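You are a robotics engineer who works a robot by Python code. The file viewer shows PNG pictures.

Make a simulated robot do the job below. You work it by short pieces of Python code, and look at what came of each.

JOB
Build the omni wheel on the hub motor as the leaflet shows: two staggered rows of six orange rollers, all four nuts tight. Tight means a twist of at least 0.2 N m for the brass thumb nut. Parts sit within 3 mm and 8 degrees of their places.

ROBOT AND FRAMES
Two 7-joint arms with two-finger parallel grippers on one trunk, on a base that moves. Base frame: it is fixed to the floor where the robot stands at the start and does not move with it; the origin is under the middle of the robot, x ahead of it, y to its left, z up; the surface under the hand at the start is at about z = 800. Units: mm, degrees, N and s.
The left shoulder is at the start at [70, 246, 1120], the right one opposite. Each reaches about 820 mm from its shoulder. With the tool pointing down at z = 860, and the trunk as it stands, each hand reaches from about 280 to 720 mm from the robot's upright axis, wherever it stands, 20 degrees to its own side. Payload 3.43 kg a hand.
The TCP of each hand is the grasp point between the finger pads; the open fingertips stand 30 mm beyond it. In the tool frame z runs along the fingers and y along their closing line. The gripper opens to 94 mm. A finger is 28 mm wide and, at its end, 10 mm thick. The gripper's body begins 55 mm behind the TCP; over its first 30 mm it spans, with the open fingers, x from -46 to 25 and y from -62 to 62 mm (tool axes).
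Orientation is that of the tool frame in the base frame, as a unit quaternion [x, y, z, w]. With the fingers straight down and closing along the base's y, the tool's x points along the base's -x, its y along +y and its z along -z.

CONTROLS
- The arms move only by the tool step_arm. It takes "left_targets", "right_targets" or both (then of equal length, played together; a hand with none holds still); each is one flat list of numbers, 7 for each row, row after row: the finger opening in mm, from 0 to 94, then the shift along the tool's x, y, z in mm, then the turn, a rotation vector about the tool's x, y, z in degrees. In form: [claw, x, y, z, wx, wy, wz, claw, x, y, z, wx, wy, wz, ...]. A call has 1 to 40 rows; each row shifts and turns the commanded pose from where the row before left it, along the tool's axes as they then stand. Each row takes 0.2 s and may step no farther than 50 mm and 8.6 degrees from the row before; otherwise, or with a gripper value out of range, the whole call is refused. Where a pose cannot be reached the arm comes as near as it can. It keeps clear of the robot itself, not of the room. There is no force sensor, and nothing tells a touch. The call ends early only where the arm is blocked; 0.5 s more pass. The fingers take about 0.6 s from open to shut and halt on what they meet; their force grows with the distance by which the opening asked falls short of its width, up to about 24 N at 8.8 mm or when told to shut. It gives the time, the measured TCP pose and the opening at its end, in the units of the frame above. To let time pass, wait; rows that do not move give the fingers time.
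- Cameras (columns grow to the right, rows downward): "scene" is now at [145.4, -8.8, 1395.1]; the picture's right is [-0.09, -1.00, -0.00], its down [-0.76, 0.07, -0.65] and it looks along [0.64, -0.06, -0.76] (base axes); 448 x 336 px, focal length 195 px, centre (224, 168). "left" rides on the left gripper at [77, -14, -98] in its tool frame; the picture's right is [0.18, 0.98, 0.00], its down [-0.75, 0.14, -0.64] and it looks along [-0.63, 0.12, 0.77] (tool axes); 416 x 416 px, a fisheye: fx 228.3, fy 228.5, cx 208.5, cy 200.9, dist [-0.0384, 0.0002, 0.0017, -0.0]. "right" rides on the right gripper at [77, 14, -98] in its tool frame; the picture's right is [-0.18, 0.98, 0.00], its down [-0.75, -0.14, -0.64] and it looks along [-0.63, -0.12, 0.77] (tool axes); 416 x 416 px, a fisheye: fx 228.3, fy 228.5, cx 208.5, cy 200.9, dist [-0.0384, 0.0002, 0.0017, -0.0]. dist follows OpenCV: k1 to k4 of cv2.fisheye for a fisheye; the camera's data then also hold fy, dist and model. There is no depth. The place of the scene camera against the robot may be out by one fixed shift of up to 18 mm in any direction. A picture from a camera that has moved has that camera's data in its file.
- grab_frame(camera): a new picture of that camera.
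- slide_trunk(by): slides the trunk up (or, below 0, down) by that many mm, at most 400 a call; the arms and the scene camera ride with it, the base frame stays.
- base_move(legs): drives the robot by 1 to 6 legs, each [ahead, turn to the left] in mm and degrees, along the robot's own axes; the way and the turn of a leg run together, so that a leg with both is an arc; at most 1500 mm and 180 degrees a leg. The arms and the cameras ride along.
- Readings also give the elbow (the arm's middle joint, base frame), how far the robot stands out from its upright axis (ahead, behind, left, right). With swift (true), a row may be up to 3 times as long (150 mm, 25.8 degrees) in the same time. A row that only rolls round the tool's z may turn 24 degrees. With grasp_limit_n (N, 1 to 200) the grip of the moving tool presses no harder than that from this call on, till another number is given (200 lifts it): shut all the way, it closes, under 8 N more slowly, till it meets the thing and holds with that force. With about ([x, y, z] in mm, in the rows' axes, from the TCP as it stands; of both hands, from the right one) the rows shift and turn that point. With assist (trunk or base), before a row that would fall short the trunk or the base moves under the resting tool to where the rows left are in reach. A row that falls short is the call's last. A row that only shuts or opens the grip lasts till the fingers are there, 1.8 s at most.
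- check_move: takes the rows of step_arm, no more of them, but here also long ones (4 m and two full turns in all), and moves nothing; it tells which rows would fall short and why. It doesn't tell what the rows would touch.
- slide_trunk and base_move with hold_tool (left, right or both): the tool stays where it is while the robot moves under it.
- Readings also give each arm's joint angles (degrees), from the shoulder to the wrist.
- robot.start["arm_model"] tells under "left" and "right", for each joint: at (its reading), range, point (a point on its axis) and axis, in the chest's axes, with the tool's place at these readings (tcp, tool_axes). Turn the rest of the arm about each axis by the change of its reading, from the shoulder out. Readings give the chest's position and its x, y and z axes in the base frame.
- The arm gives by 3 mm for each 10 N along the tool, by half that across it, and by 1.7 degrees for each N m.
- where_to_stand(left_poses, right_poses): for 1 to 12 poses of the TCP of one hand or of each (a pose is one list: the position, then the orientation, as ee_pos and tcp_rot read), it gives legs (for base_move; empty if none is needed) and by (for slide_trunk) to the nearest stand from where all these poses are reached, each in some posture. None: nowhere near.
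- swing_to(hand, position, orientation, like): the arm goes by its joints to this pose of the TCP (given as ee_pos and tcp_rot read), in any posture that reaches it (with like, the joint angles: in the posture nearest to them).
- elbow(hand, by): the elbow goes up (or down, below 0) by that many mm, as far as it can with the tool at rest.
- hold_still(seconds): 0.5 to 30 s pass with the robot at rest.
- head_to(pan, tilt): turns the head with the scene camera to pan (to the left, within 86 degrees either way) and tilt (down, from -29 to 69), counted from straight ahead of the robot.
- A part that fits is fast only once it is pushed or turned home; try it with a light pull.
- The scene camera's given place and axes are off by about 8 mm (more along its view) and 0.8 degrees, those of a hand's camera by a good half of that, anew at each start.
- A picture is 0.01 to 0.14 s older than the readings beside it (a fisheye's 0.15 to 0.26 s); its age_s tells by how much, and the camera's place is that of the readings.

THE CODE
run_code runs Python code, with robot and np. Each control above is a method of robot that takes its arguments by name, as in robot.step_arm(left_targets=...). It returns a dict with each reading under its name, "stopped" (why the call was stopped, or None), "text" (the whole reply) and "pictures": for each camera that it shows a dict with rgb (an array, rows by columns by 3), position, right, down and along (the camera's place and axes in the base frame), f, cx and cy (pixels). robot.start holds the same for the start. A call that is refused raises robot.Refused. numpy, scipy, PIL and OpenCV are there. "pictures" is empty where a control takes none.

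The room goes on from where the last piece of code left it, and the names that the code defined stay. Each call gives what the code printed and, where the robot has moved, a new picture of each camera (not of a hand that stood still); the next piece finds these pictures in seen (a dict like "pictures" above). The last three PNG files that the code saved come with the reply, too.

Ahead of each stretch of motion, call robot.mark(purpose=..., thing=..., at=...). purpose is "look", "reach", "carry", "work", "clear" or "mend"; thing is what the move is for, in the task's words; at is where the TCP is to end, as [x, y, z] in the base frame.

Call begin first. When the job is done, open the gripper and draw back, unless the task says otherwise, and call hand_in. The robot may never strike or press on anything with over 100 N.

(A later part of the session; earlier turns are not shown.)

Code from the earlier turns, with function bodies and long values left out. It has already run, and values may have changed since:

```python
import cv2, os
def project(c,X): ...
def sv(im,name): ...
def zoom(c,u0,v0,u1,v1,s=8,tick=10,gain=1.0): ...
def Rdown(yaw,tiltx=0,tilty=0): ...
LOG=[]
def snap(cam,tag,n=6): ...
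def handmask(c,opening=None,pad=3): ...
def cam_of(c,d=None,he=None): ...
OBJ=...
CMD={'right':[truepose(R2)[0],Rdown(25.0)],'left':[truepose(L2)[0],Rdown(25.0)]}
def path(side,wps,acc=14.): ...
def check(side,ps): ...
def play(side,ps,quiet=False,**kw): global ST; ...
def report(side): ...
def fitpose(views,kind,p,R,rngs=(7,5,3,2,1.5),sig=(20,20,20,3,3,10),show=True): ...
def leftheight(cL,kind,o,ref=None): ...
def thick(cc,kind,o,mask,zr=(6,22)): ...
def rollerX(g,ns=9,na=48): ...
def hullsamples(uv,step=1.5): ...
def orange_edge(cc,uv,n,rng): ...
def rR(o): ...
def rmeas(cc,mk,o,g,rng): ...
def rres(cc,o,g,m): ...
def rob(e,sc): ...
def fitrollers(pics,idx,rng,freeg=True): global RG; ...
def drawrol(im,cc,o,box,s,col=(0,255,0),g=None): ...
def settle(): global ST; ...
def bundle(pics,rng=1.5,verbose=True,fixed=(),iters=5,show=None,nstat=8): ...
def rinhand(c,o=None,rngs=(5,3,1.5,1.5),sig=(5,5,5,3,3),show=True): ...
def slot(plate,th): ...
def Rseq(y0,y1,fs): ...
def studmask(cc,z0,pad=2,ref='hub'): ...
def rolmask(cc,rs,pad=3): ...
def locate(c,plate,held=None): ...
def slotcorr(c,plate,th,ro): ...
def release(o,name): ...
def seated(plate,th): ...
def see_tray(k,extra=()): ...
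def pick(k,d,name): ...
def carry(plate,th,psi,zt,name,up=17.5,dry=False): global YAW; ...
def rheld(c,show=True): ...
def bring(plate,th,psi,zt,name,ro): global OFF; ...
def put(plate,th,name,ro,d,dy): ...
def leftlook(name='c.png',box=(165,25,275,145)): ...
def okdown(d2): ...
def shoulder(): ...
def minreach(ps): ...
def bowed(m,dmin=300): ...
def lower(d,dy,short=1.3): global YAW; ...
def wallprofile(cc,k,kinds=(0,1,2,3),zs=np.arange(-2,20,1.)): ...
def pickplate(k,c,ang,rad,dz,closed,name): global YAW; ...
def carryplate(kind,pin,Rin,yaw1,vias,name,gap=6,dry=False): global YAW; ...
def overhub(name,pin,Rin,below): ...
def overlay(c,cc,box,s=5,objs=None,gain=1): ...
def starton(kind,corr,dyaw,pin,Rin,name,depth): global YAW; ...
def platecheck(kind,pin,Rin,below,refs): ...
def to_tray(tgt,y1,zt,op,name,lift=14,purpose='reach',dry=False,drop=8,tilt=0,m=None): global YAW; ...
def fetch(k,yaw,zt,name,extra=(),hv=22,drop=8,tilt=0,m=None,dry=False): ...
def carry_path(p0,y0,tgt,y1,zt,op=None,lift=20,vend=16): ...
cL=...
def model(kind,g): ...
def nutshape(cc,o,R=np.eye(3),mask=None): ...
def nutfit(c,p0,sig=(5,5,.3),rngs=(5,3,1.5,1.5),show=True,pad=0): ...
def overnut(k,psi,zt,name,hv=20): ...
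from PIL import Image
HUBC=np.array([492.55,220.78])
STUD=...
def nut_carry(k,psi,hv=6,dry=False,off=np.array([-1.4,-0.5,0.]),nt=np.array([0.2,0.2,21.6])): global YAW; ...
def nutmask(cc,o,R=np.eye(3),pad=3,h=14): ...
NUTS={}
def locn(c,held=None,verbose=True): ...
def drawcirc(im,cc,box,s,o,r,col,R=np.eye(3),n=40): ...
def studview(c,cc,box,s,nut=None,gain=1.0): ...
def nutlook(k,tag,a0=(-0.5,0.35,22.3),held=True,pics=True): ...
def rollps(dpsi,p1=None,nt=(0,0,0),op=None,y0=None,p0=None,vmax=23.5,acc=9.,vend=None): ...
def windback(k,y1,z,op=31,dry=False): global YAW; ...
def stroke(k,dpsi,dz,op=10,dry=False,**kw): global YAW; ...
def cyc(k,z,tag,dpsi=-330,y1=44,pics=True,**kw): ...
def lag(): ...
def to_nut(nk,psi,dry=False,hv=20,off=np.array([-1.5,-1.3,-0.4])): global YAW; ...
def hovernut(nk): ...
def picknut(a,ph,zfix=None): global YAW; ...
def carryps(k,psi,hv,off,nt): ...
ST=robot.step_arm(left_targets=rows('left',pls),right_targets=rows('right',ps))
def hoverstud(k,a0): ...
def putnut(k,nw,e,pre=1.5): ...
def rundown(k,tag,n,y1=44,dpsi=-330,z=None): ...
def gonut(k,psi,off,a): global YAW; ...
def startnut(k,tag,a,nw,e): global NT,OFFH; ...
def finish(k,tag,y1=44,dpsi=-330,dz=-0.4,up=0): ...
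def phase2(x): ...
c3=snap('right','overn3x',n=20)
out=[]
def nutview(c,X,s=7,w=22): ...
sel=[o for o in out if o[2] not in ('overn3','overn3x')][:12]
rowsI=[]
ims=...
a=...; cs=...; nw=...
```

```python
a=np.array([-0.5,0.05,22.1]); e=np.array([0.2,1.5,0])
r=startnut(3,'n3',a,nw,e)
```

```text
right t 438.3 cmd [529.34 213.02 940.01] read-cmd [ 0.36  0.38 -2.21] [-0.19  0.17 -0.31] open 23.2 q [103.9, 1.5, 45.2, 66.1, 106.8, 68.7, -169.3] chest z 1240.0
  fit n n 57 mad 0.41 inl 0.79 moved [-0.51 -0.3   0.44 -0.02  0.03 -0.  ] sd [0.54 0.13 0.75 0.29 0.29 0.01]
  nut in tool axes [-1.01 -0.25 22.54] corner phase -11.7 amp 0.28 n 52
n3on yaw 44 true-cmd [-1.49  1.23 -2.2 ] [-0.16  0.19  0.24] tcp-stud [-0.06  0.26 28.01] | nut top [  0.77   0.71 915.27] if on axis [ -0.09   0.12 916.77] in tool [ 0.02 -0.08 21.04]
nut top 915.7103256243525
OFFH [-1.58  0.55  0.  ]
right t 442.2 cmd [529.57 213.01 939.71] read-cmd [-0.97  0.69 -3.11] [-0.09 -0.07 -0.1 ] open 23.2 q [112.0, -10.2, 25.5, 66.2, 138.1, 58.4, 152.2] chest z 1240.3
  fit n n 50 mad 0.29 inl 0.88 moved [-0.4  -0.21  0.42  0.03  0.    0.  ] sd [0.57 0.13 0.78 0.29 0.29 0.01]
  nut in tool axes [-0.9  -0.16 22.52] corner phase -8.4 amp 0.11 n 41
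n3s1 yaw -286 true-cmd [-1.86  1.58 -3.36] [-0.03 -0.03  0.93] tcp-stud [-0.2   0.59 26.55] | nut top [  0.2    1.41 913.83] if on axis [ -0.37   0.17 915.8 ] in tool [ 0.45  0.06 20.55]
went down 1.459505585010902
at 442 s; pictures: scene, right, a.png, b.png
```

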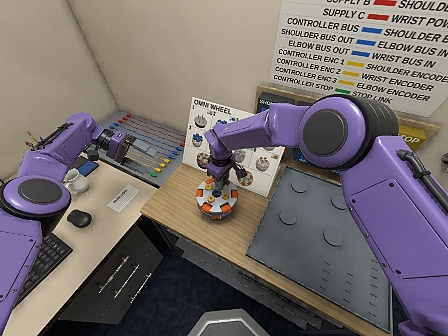

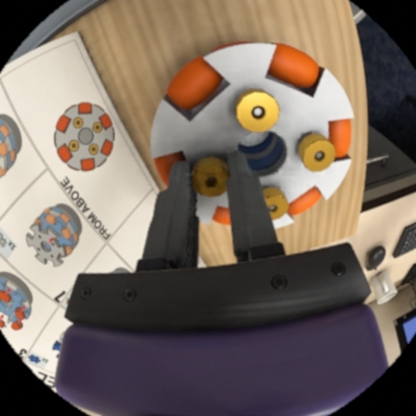

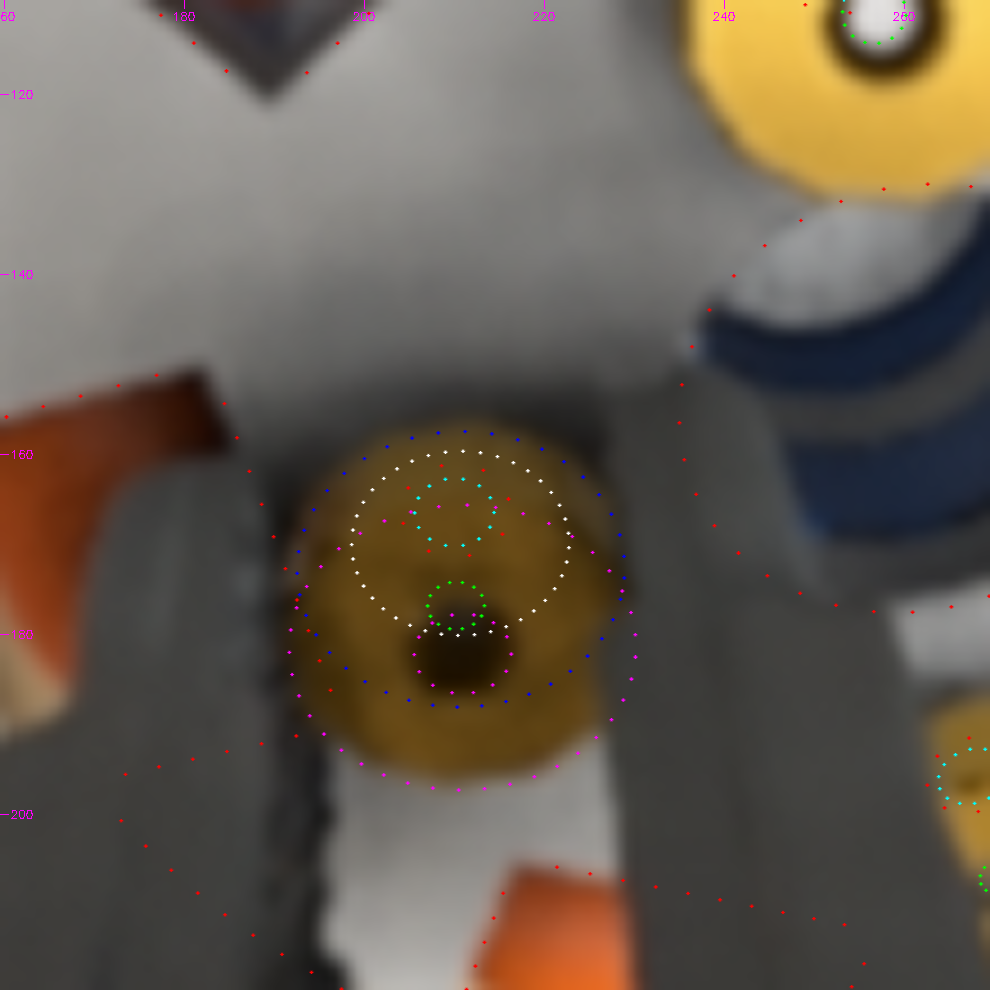

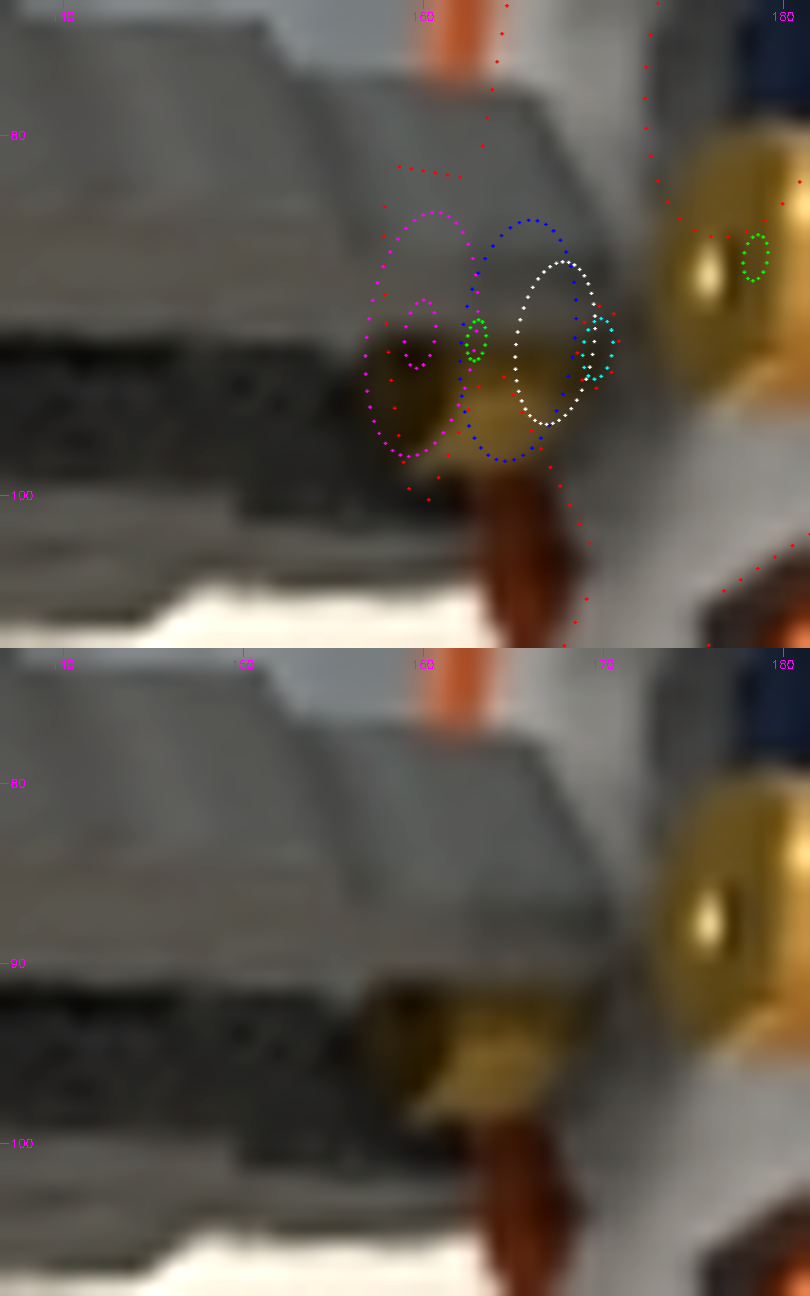

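```python
OFFH=np.array([-1.55,1.1,0.]); NT=(0,0.1,0)
r=rundown(3,'n3r',3,z=940.5)
```

```text
fit n n 90 mad 0.25 inl 0.87 moved [ 0.01  1.08  1.22 -0.07 -0.04 -0.  ] sd [0.35 0.08 0.5  0.29 0.28 0.01]
  nut in tool axes [ 0.01  1.28 23.22] corner phase -11.5 amp 0.19 n 120
n3rb0 yaw 44 true-cmd [-1.1   0.46 -2.06] [ 0.22 -0.   -0.26] tcp-stud [ 0.52 -0.71 28.64] | nut top [ -0.38   0.3  915.22] if on axis [ -0.27   0.38 915.03] in tool [-0.12  1.26 23.41]
right t 450.8 cmd [529.55 212.87 939.58] read-cmd [-0.55  0.23 -1.98] [ 0.16 -0.02 -0.42] open 23.3 q [111.7, -9.3, 26.6, 66.3, 136.3, 58.8, 153.1] chest z 1239.2
  fit n n 88 mad 0.24 inl 0.84 moved [0.23 0.04 0.68 0.08 0.   0.  ] sd [0.35 0.09 0.51 0.29 0.29 0.01]
  nut in tool axes [ 0.23  0.24 22.68] corner phase -10.0 amp 0.15 n 112
n3rb1 yaw 44 true-cmd [-1.47  1.48 -2.8 ] [0.14 0.18 0.43] tcp-stud [ 0.15  0.31 26.99] | nut top [ -0.25   0.38 914.11] if on axis [ -0.26   0.37 914.13] in tool [ 0.24  0.24 22.66]
right t 459.8 cmd [529.55 212.87 938.67] read-cmd [-1.35  0.53 -2.37] [ 0.07 -0.09 -0.67] open 23.5 q [111.7, -9.0, 27.2, 66.5, 135.3, 58.7, 153.8] chest z 1239.4
  fit n n 90 mad 0.25 inl 0.89 moved [-0.34 -0.12  0.43 -0.07  0.01 -0.  ] sd [0.35 0.08 0.5  0.29 0.28 0.01]
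  nut in tool axes [-0.34  0.08 22.43] corner phase 13.3 amp 0.10 n 117
n3rb2 yaw 44 true-cmd [-1.72  1.36 -3.52] [0.17 0.08 0.  ] tcp-stud [-0.1   0.18 25.35] | nut top [  0.06   0.54 912.72] if on axis [ -0.24   0.34 913.25] in tool [ 0.01  0.13 21.91]
right t 468.4 cmd [529.55 212.87 937.75] read-cmd [-1.95 -0.07 -3.85] [ 0.18  0.14 -0.26] open 23.0 q [110.9, -8.0, 28.5, 66.4, 133.0, 59.1, 154.3] chest z 1239.5
[np.float64(915.0313064503617), np.float64(914.130462179122), np.float64(913.2463737537595)]
  fit n n 54 mad 0.35 inl 0.85 moved [-0.83 -0.18  0.72  0.03  0.05  0.  ] sd [0.54 0.13 0.77 0.3  0.29 0.01]
  nut in tool axes [-0.83  0.02 22.72] corner phase 12.0 amp 0.19 n 48
n3re yaw -286 true-cmd [-1.82  1.47 -3.75] [0.2  0.07 1.09] tcp-stud [-0.17  0.34 24.2 ] | nut top [ -0.     1.22 911.28] if on axis [ -0.46   0.2  912.88] in tool [ 0.27  0.2  21.12]
at 468 s; pictures: scene, a.png, b.png
```

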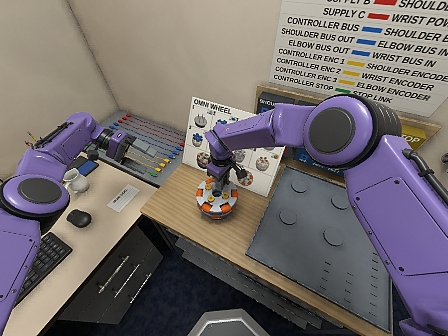

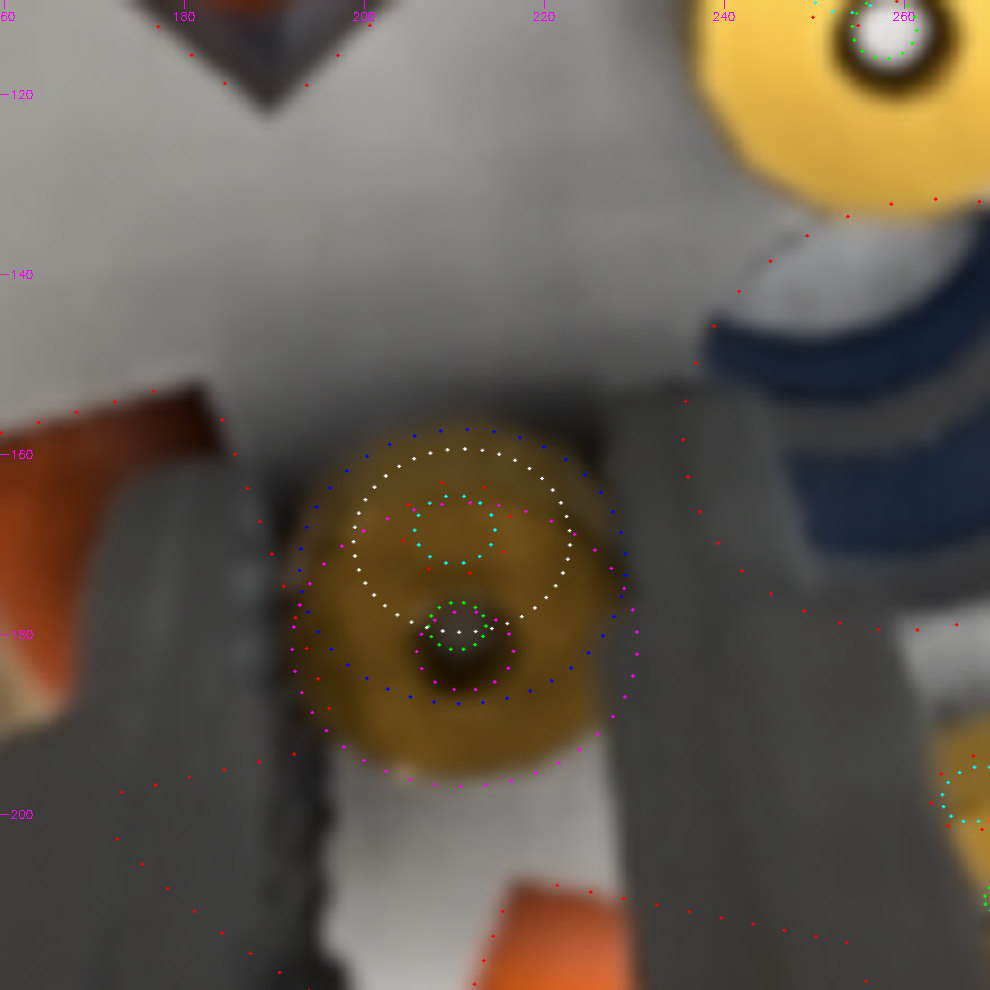

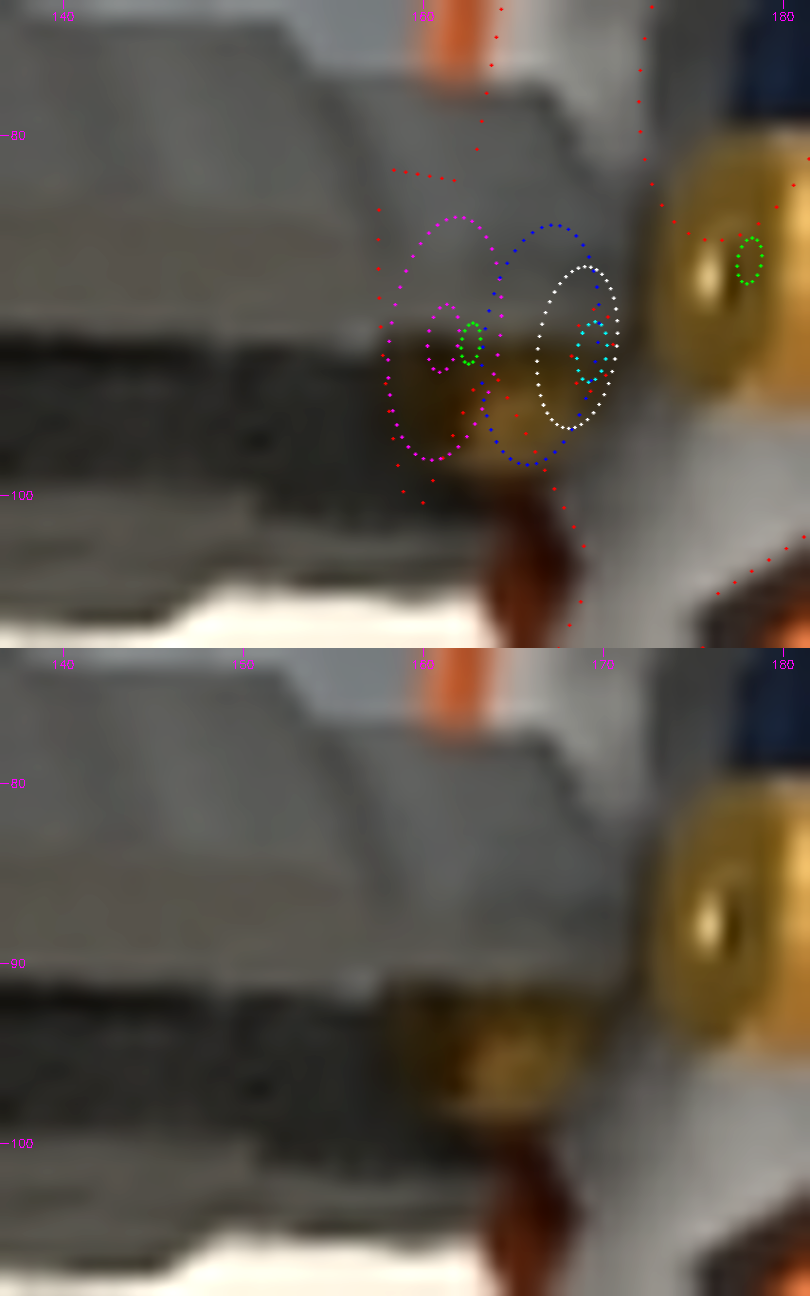

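```python
OFFH=np.array([-1.6,1.2,0.])
rb,r=finish(3,'n3',up=0.4); print(phase2(rb))
```

```text
fit n n 91 mad 0.30 inl 0.86 moved [ 0.25  0.89 -0.88  0.11  0.02 -0.  ] sd [0.35 0.08 0.5  0.29 0.29 0.01]
  nut in tool axes [ 0.25  1.09 21.12] corner phase -9.4 amp 0.06 n 120
n3fb yaw 44 true-cmd [-1.46  0.71 -4.17] [ 0.11 -0.1   0.29] tcp-stud [ 0.21 -0.56 24.18] | nut top [ -0.69   0.09 912.86] if on axis [ -0.28   0.39 912.13] in tool [-0.25  1.02 21.85]
lag at the end 0.31
right t 477.0 cmd [529.6  212.77 937.75] read-cmd [-2.   -1.07 -3.65] [ 0.07 -0.09  0.31] open 23.2 q [110.6, -7.9, 28.9, 66.2, 132.2, 59.4, 154.0] chest z 1238.6
  fit n n 58 mad 0.38 inl 0.83 moved [-0.87 -0.22  1.77  0.01  0.08  0.  ] sd [0.52 0.13 0.73 0.29 0.29 0.01]
  nut in tool axes [-0.87 -0.02 22.77] corner phase -12.8 amp 0.07 n 51
n3f yaw -286 true-cmd [-2.15  1.36 -3.7 ] [ 0.11 -0.13  1.65] tcp-stud [-0.46  0.13 24.25] | nut top [ -0.17   1.02 911.28] if on axis [ -0.52   0.23 912.52] in tool [-0.03  0.12 21.53]
(np.float64(-13.9), np.float64(0.04))
at 477 s; pictures: scene, a.png, b.png
```

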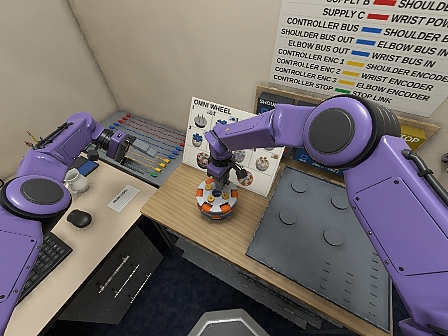

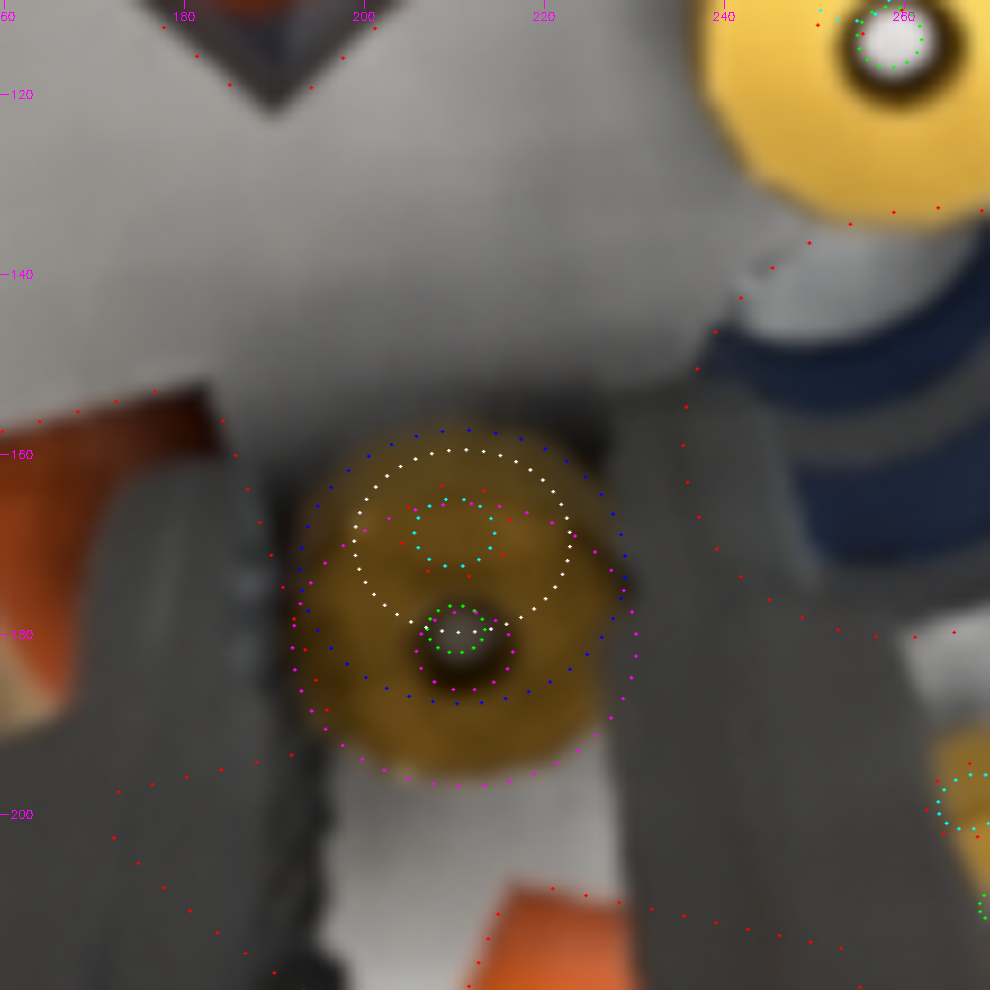

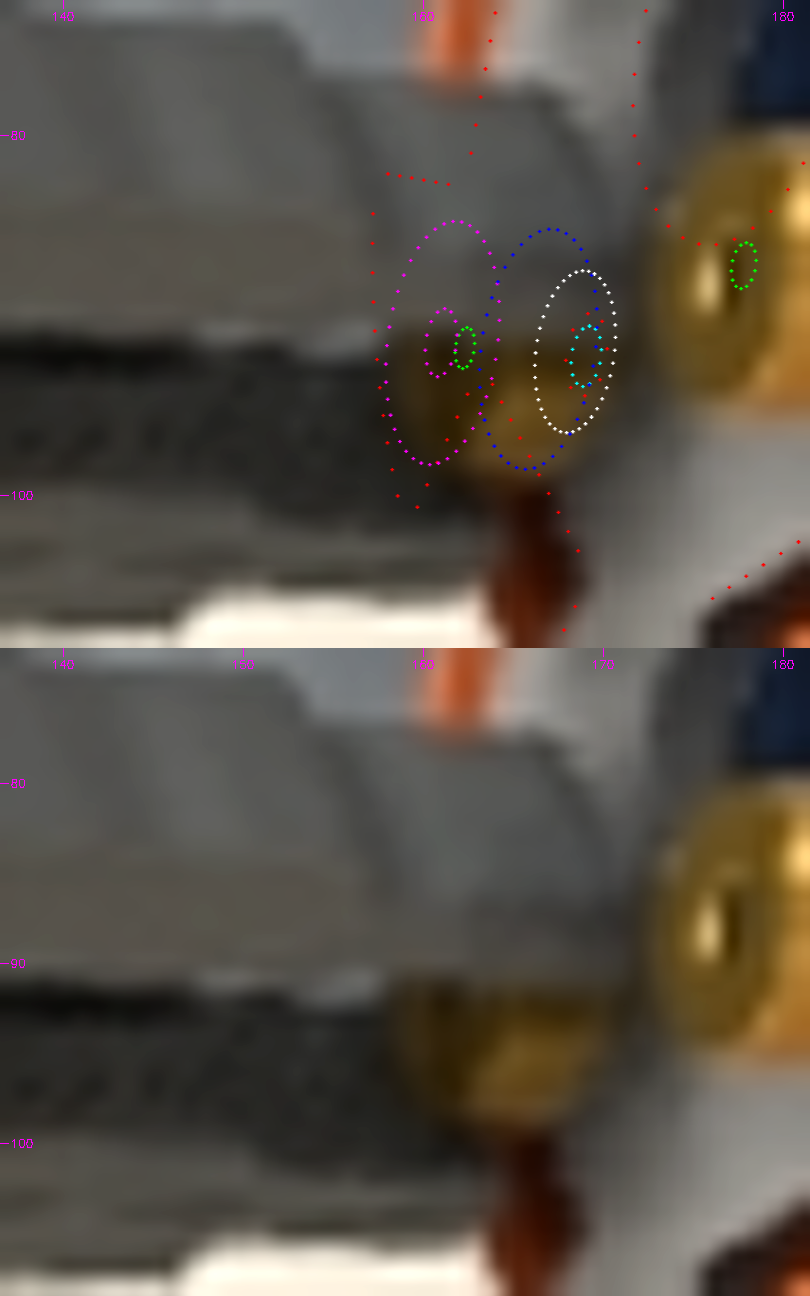

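```python
stroke(3,-13,0,acc=7); print('lag at the end %.2f'%lag()); report('right')
release(36,'brass thumb nut'); settle(); r=nutlook(3,'n3free',a0=(0.2,0.1,21.5),pics=True); print(phase2(rb),phase2(r))
```

```text
lag at the end 0.18
right t 478.0 cmd [529.59 212.75 937.75] read-cmd [-1.69 -1.55 -5.05] [0.2  0.12 0.18] open 24.0 q [111.1, -8.7, 27.5, 66.3, 134.5, 58.8, 166.4] chest z 1238.6
  fit n n 91 mad 0.33 inl 0.88 moved [ 0.75  0.28 -1.53  0.03 -0.21 -0.  ] sd [0.35 0.08 0.49 0.29 0.28 0.01]
  nut in tool axes [ 0.95  0.38 19.97] corner phase -1.6 amp 0.11 n 120
n3free yaw -299 true-cmd [-1.98  1.13 -4.2 ] [0.04 0.04 0.87] tcp-stud [-0.29 -0.11 23.75] | nut top [ -1.09  -0.76 913.58] if on axis [ -0.33   0.25 911.75] in tool [-0.3   0.18 21.8 ]
(np.float64(-13.9), np.float64(0.04)) (np.float64(1.0), np.float64(0.06))
at 479 s; pictures: scene, right, a.png, b.png
```

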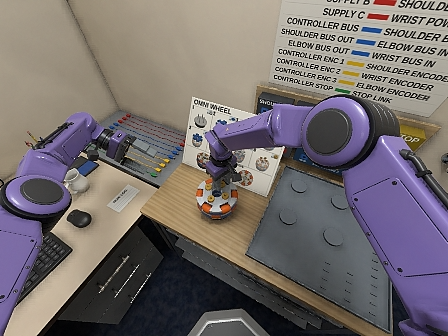

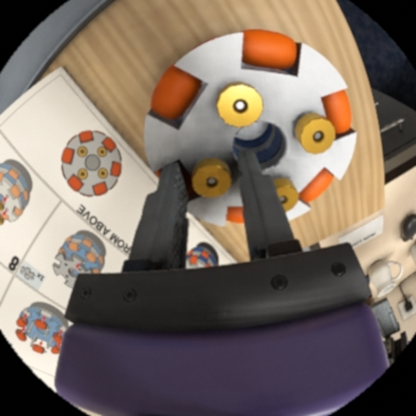

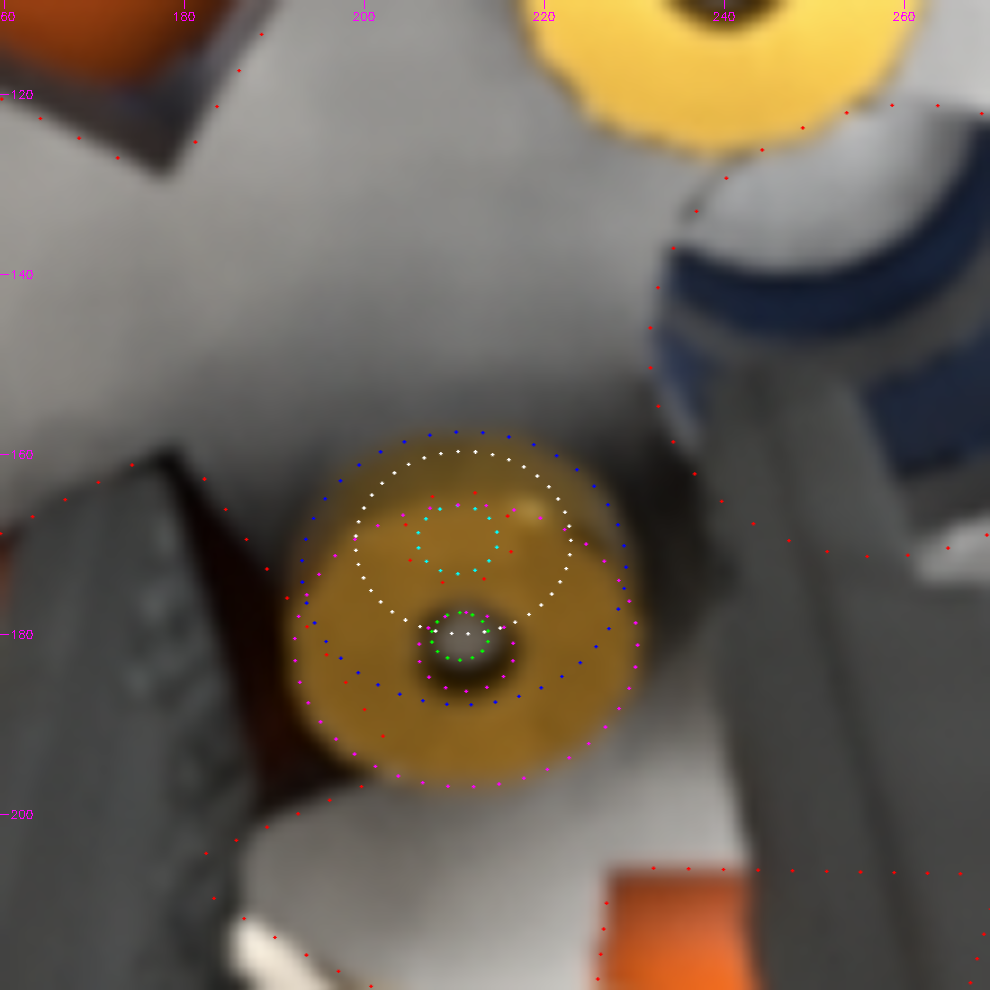

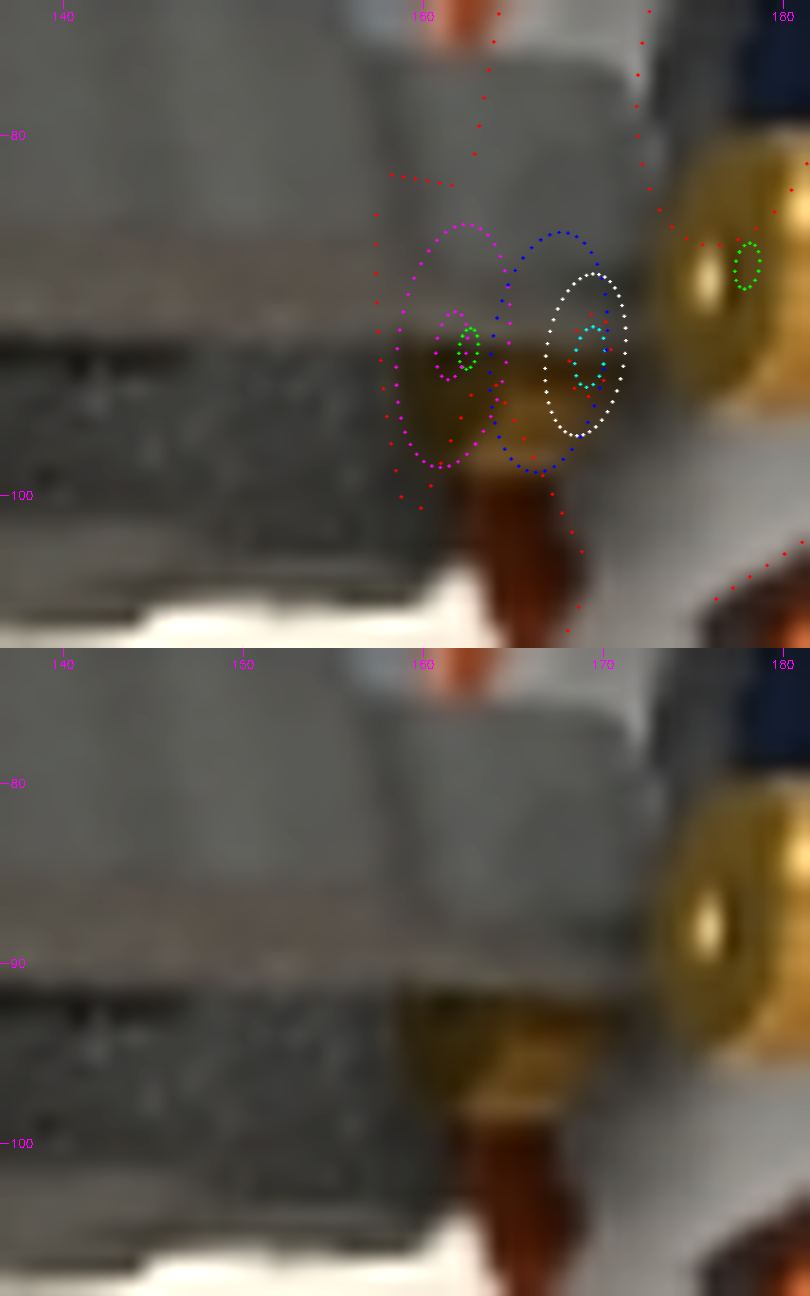

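```python
NUTS[3]=np.r_[STUD[3][:2],911.9]; del NUTS[2]
OFFH=np.array([-1.4,0.5,0.]); psi=-237.7
p0=CMD['right'][0].copy(); tgt=np.r_[STUD[2][:2]-OFFH[:2],938.0]
wps=[(p0+[0,0,14],None,None,14),(p0+[0,0,25],None,None,20,9),(tgt+[0,0,25],Rdown(psi),34,25,9),(tgt+[0,0,14],None,None,14),(tgt,None,None,8)]
ps=path('right',wps); ck=check('right',ps); print(ck)
if ck[1]=='every row is in reach':
    robot.mark(purpose='reach',thing='brass thumb nut',at=np.round(tgt,1).tolist()); play('right',ps,quiet=True); YAW=psi; settle(); report('right')
    rb=nutlook(2,'n0chk',a0=(0,0.2,21.8)); print(phase2(rb))
```

```text
(20, 'every row is in reach')
right t 484.3 cmd [487.17 184.92 938.  ] read-cmd [-0.87  0.58 -3.3 ] [ 0.1  -0.06 -0.35] open 34.7 q [115.4, -1.2, 34.4, 83.1, 121.5, 53.5, 120.3] chest z 1238.2
  fit n n 92 mad 0.38 inl 0.78 moved [ 2.76 -0.21 -2.36 -0.05 -0.25  0.  ] sd [0.38 0.09 0.53 0.29 0.29 0.01]
  nut in tool axes [ 2.76 -0.01 19.44] corner phase -13.0 amp 0.13 n 120
n0chk yaw -238 true-cmd [-2.5   1.13 -3.93] [ 0.1  -0.09  0.3 ] tcp-stud [-1.1   0.63 24.27] | nut top [  0.42  -1.66 914.64] if on axis [ -0.23  -0.1  912.16] in tool [ 1.09 -0.3  21.91]
(np.float64(-14.7), np.float64(0.15))
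at 484 s; pictures: scene, right, a.png, b.png
```

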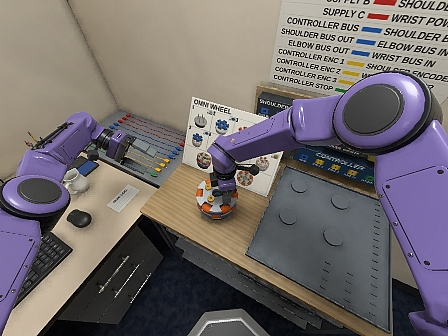

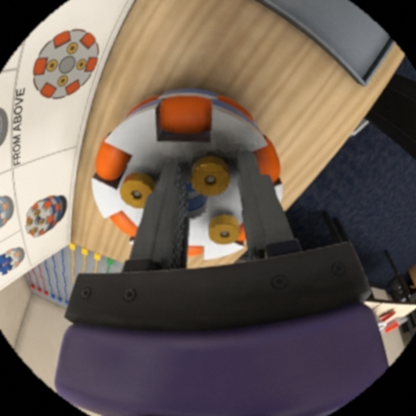

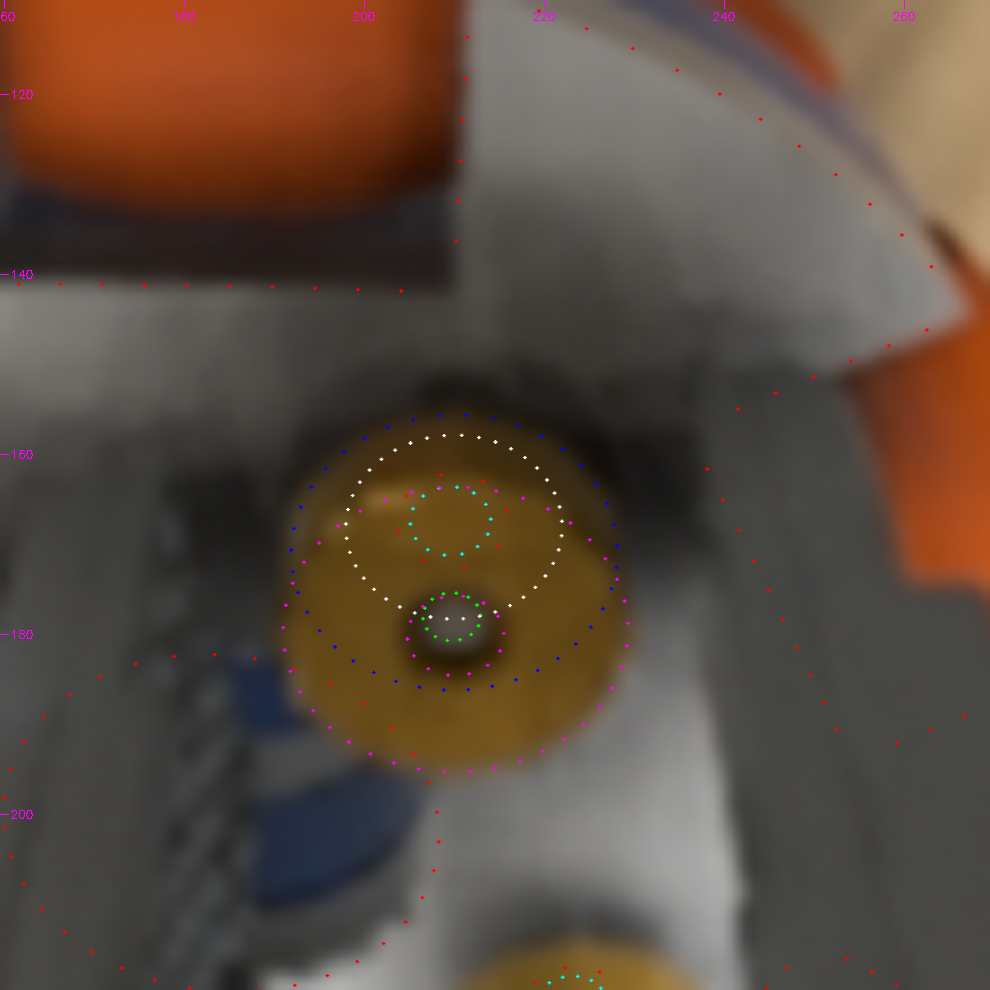

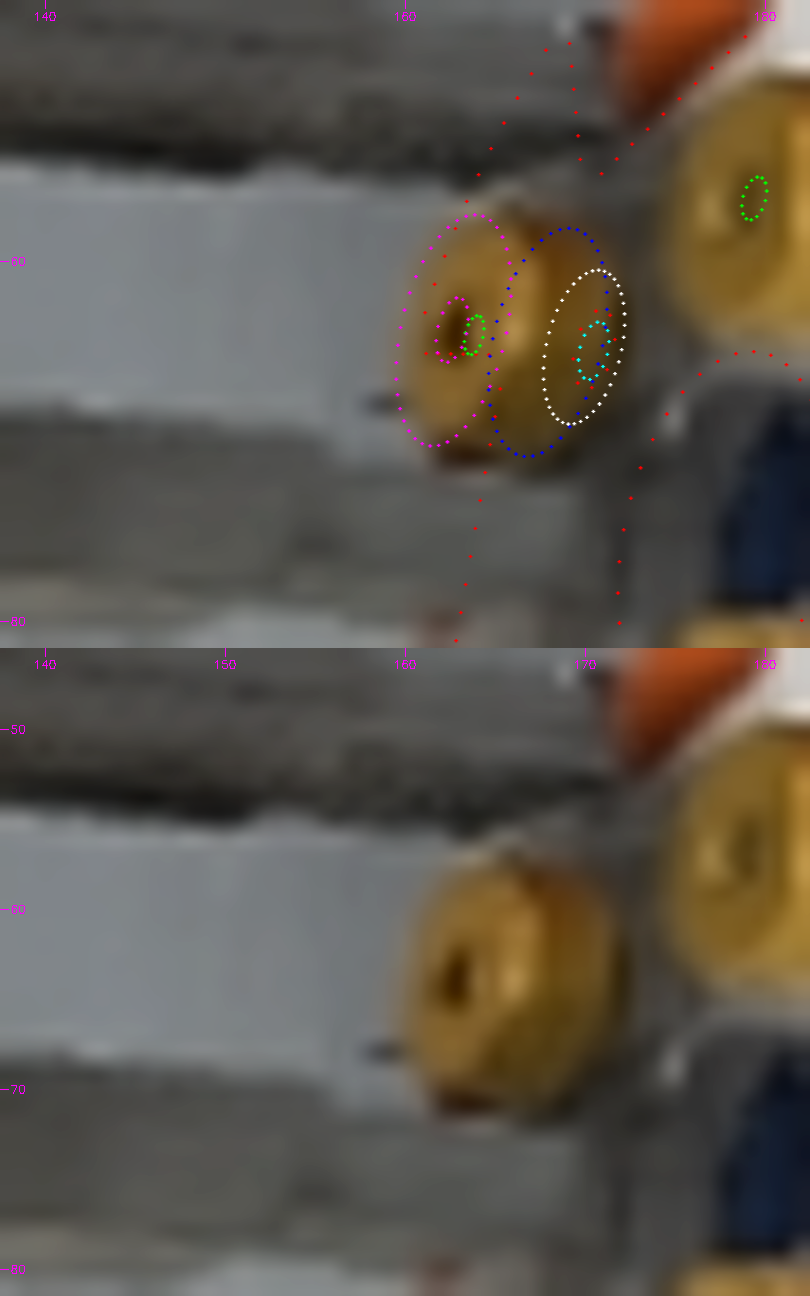

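```python
NT=(1.0,-0.2,0); OFFH=np.r_[(STUD[2]-(CMD['right'][0]+CMD['right'][1].apply(NT)))[:2],0]
stroke(2,-43,0,acc=8); print('lag at the end %.2f'%lag()); report('right')
release(36,'brass thumb nut'); settle(); r=nutlook(2,'n0chk2',a0=(0.8,0,21.8),pics=False); print(phase2(rb),phase2(r))
```

```text
lag at the end -0.01
right t 486.5 cmd [487.86 185.21 938.  ] read-cmd [-0.96  0.19 -3.3 ] [ 0.   -0.   -0.01] open 23.8 q [117.6, -5.4, 29.7, 82.7, 131.0, 50.6, 159.0] chest z 1240.7
  fit n n 91 mad 0.32 inl 0.85 moved [ 0.33  0.41  0.57 -0.01 -0.02  0.  ] sd [0.35 0.09 0.51 0.29 0.29 0.01]
  nut in tool axes [ 1.13  0.41 22.37] corner phase -0.1 amp 0.08 n 120
n0chk2 yaw -281 true-cmd [-1.86  1.07 -3.19] [-0.05 -0.05  0.71] tcp-stud [ 0.23  0.85 25.01] | nut top [ -0.34  -0.21 912.45] if on axis [ -0.24   0.08 911.99] in tool [ 0.82  0.36 22.82]
(np.float64(-14.7), np.float64(0.15)) (np.float64(2.6), np.float64(0.08))
at 488 s; pictures: scene, right
```

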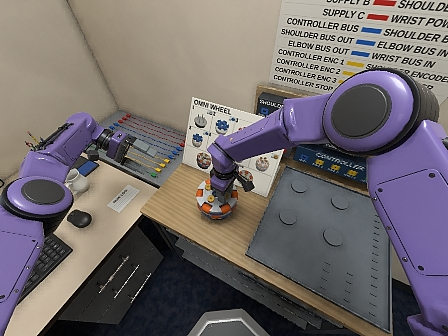

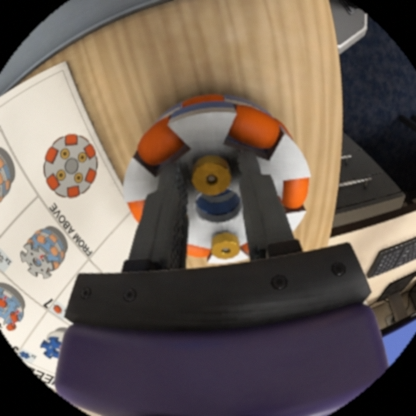

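```python
NUTS[2]=np.r_[STUD[2][:2],911.9]
p0=CMD['right'][0].copy(); tgt=np.array([450.,60,1045])
ps=path('right',[(p0+[0,0,14],None,None,16),(p0+[0,0,50],None,None,32,20),(tgt,Rdown(-270),94,42)]); ck=check('right',ps); print(ck)
if ck[1]=='every row is in reach':
    robot.mark(purpose='clear',thing='omni wheel',at=tgt.tolist()); play('right',ps,quiet=True); YAW=-270; settle(); report('right')
fR=snap('right','final',n=10); fL=snap('left','final',n=10); fS=snap('scene','final',n=10)
def around(c,w,s):
    u=project(c,np.r_[HUBC,875]).astype(int); u0=max(0,u[0]-w); v0=max(0,u[1]-w); return zoom(c,u0,v0,u0+2*w,v0+2*w,s,0,1.1)
sv(np.hstack([around(fR,70,6),around(fL,60,7),around(fS,30,14)]),'a.png')
Image.fromarray(fS['rgb']).resize((1344,1008),Image.BICUBIC).save('b.png')
sv(zoom(fL,60,95,240,235,7,0,1.0),'c.png')
```

```text
(8, 'every row is in reach')
right t 490.8 cmd [ 450.   60. 1045.] read-cmd [-2.3 -0.9 -4.1] [-0.16  0.32 -0.24] open 93.7 q [145.7, 13.8, 27.2, 116.9, 127.6, 50.5, 149.2] chest z 1240.2
at 491 s; pictures: scene, right, b.png, c.png
```

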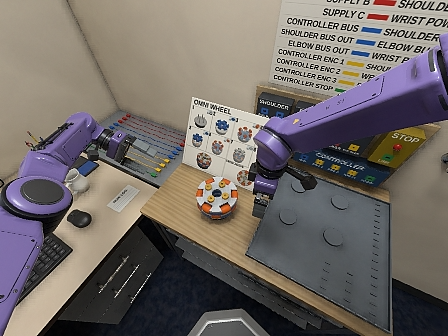

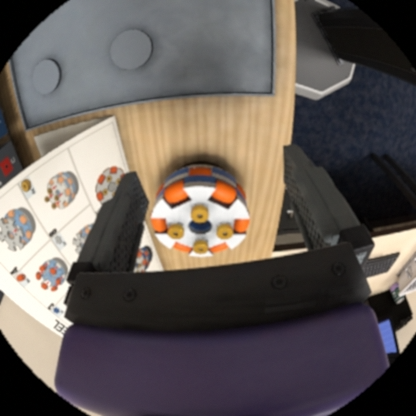

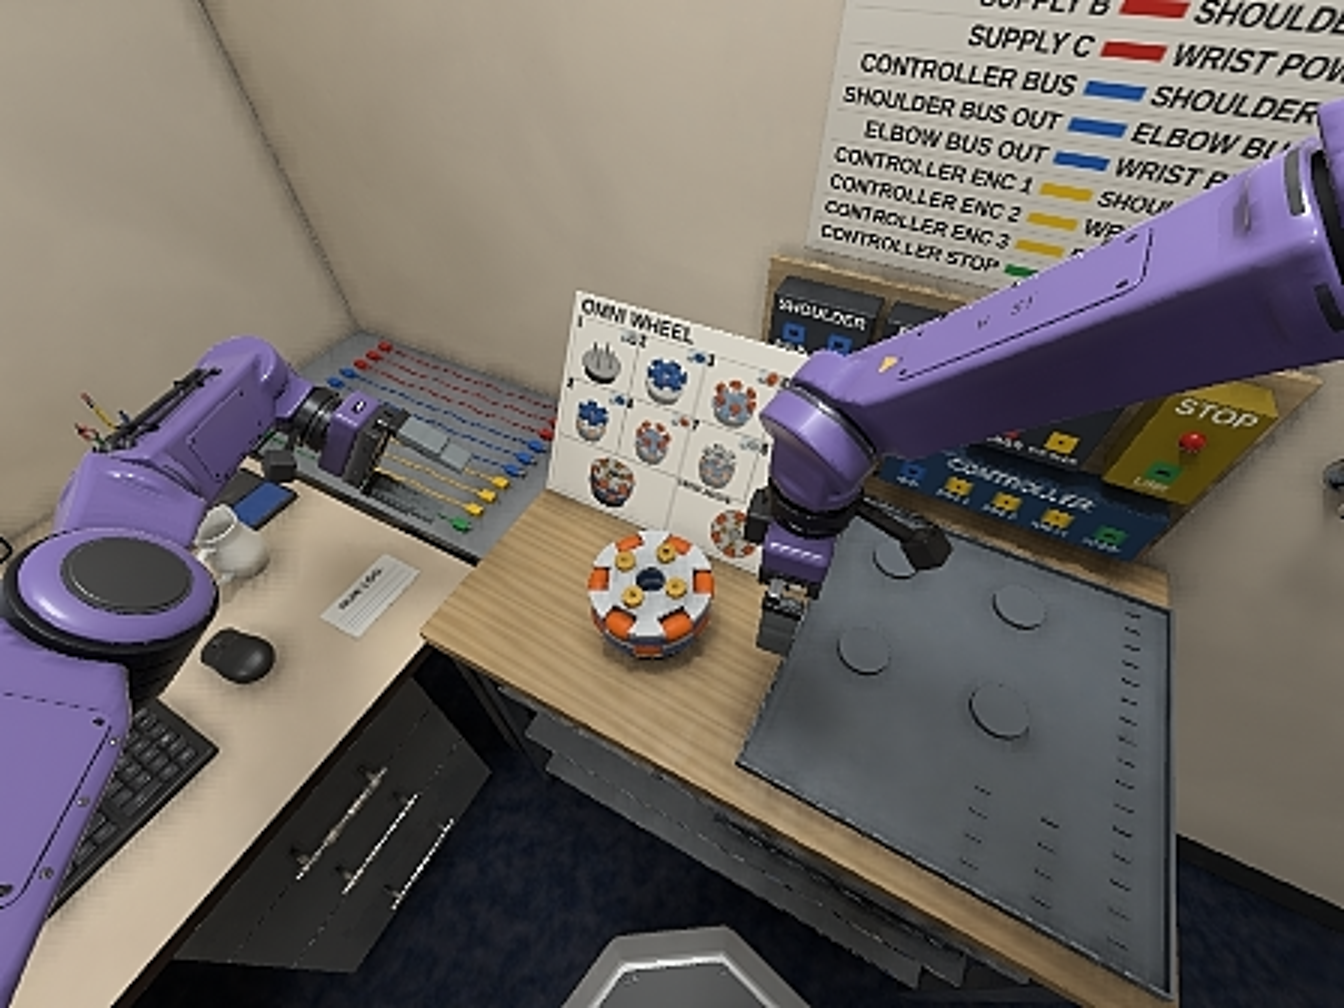

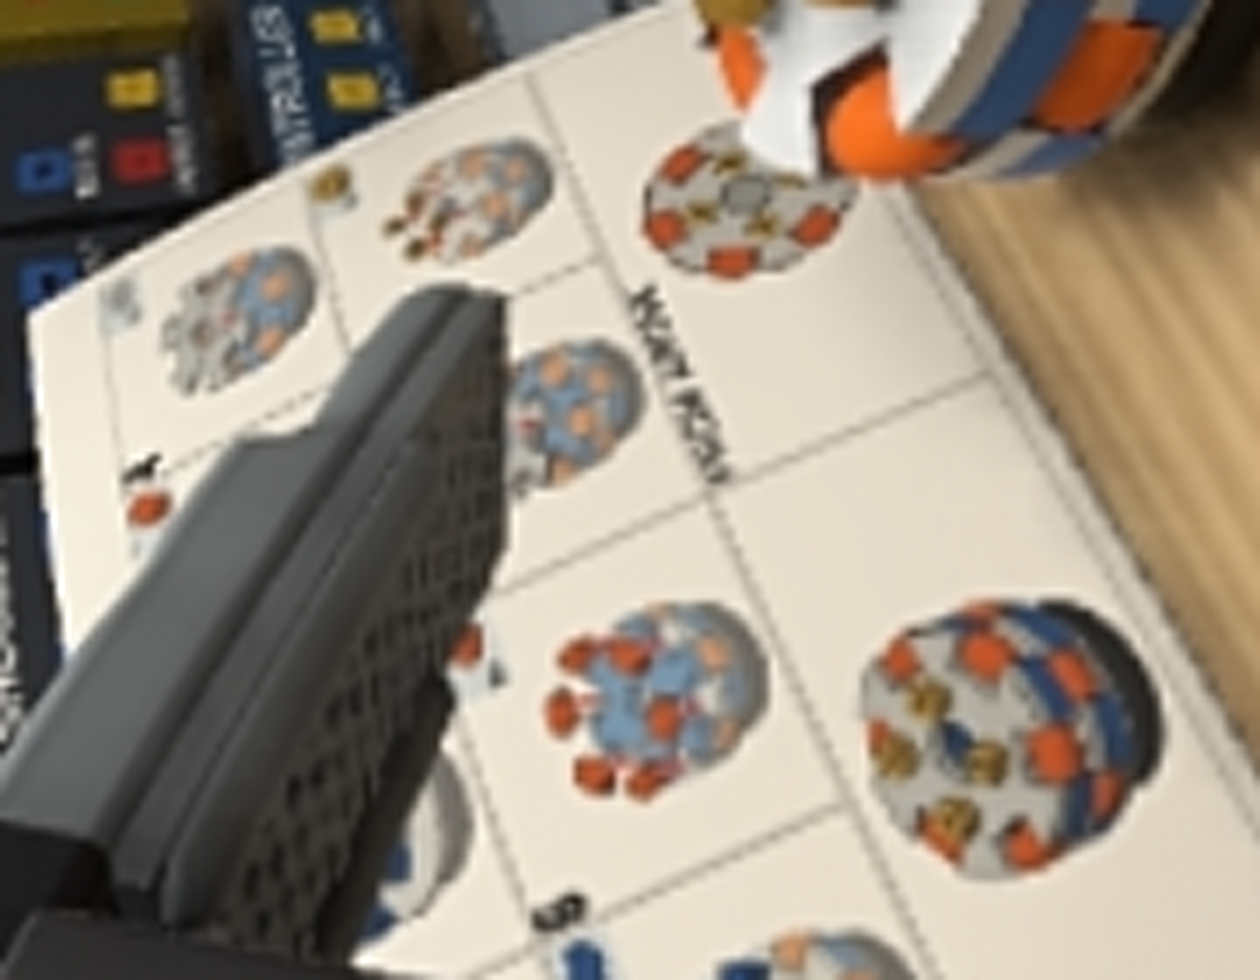

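```python
sv(np.hstack([around(fR,70,6),around(fL,60,7)]),'a.png')
tp,tR=locn(fR); cc=cam_of(fR)
fL['xmask']=0; cl0=cam_of(fL,cL['d']); fL['d']=cL['d'].copy(); locn(fL); cl=cam_of(fL)
for k in range(4):
    p,R=fitpose([(cc,handmask(fR)),(cl,handmask(fL))],'n',NUTS[k].copy(),np.eye(3),rngs=(2,1.5,1.5),sig=(2,2,2,3,3,.01),show=False)
    print(k,'off stud',np.round(p[:2]-STUD[k][:2],1),'top above plate %.1f'%(p[2]-OBJ['Wh2'][2]),'tilt %.1f'%np.degrees(np.arccos(R[2,2])))
print(ST['left_opening'],ST['right_opening'])
```

```text
right final [ 1.06  1.28  1.24  0.01 -0.04  0.64] +- [0.53 0.58 0.74 0.09 0.09 0.15]
[('rfinal', 'Wh2', 139, 0.22)]
left final [-1.63 -0.5   0.55 -0.03  0.07  0.26] +- [0.97 0.81 0.72 0.09 0.09 0.2 ]
[('lfinal', 'Wh2', 120, 0.2)]
0 off stud [ 0.2 -0.3] top above plate 13.8 tilt 4.2
1 off stud [-0.3 -1.3] top above plate 14.8 tilt 7.0
2 off stud [-0.7  0.9] top above plate 13.8 tilt 4.5
3 off stud [-0.9 -0.7] top above plate 14.7 tilt 4.7
93.8 93.7
at 491 s; pictures: a.png
```

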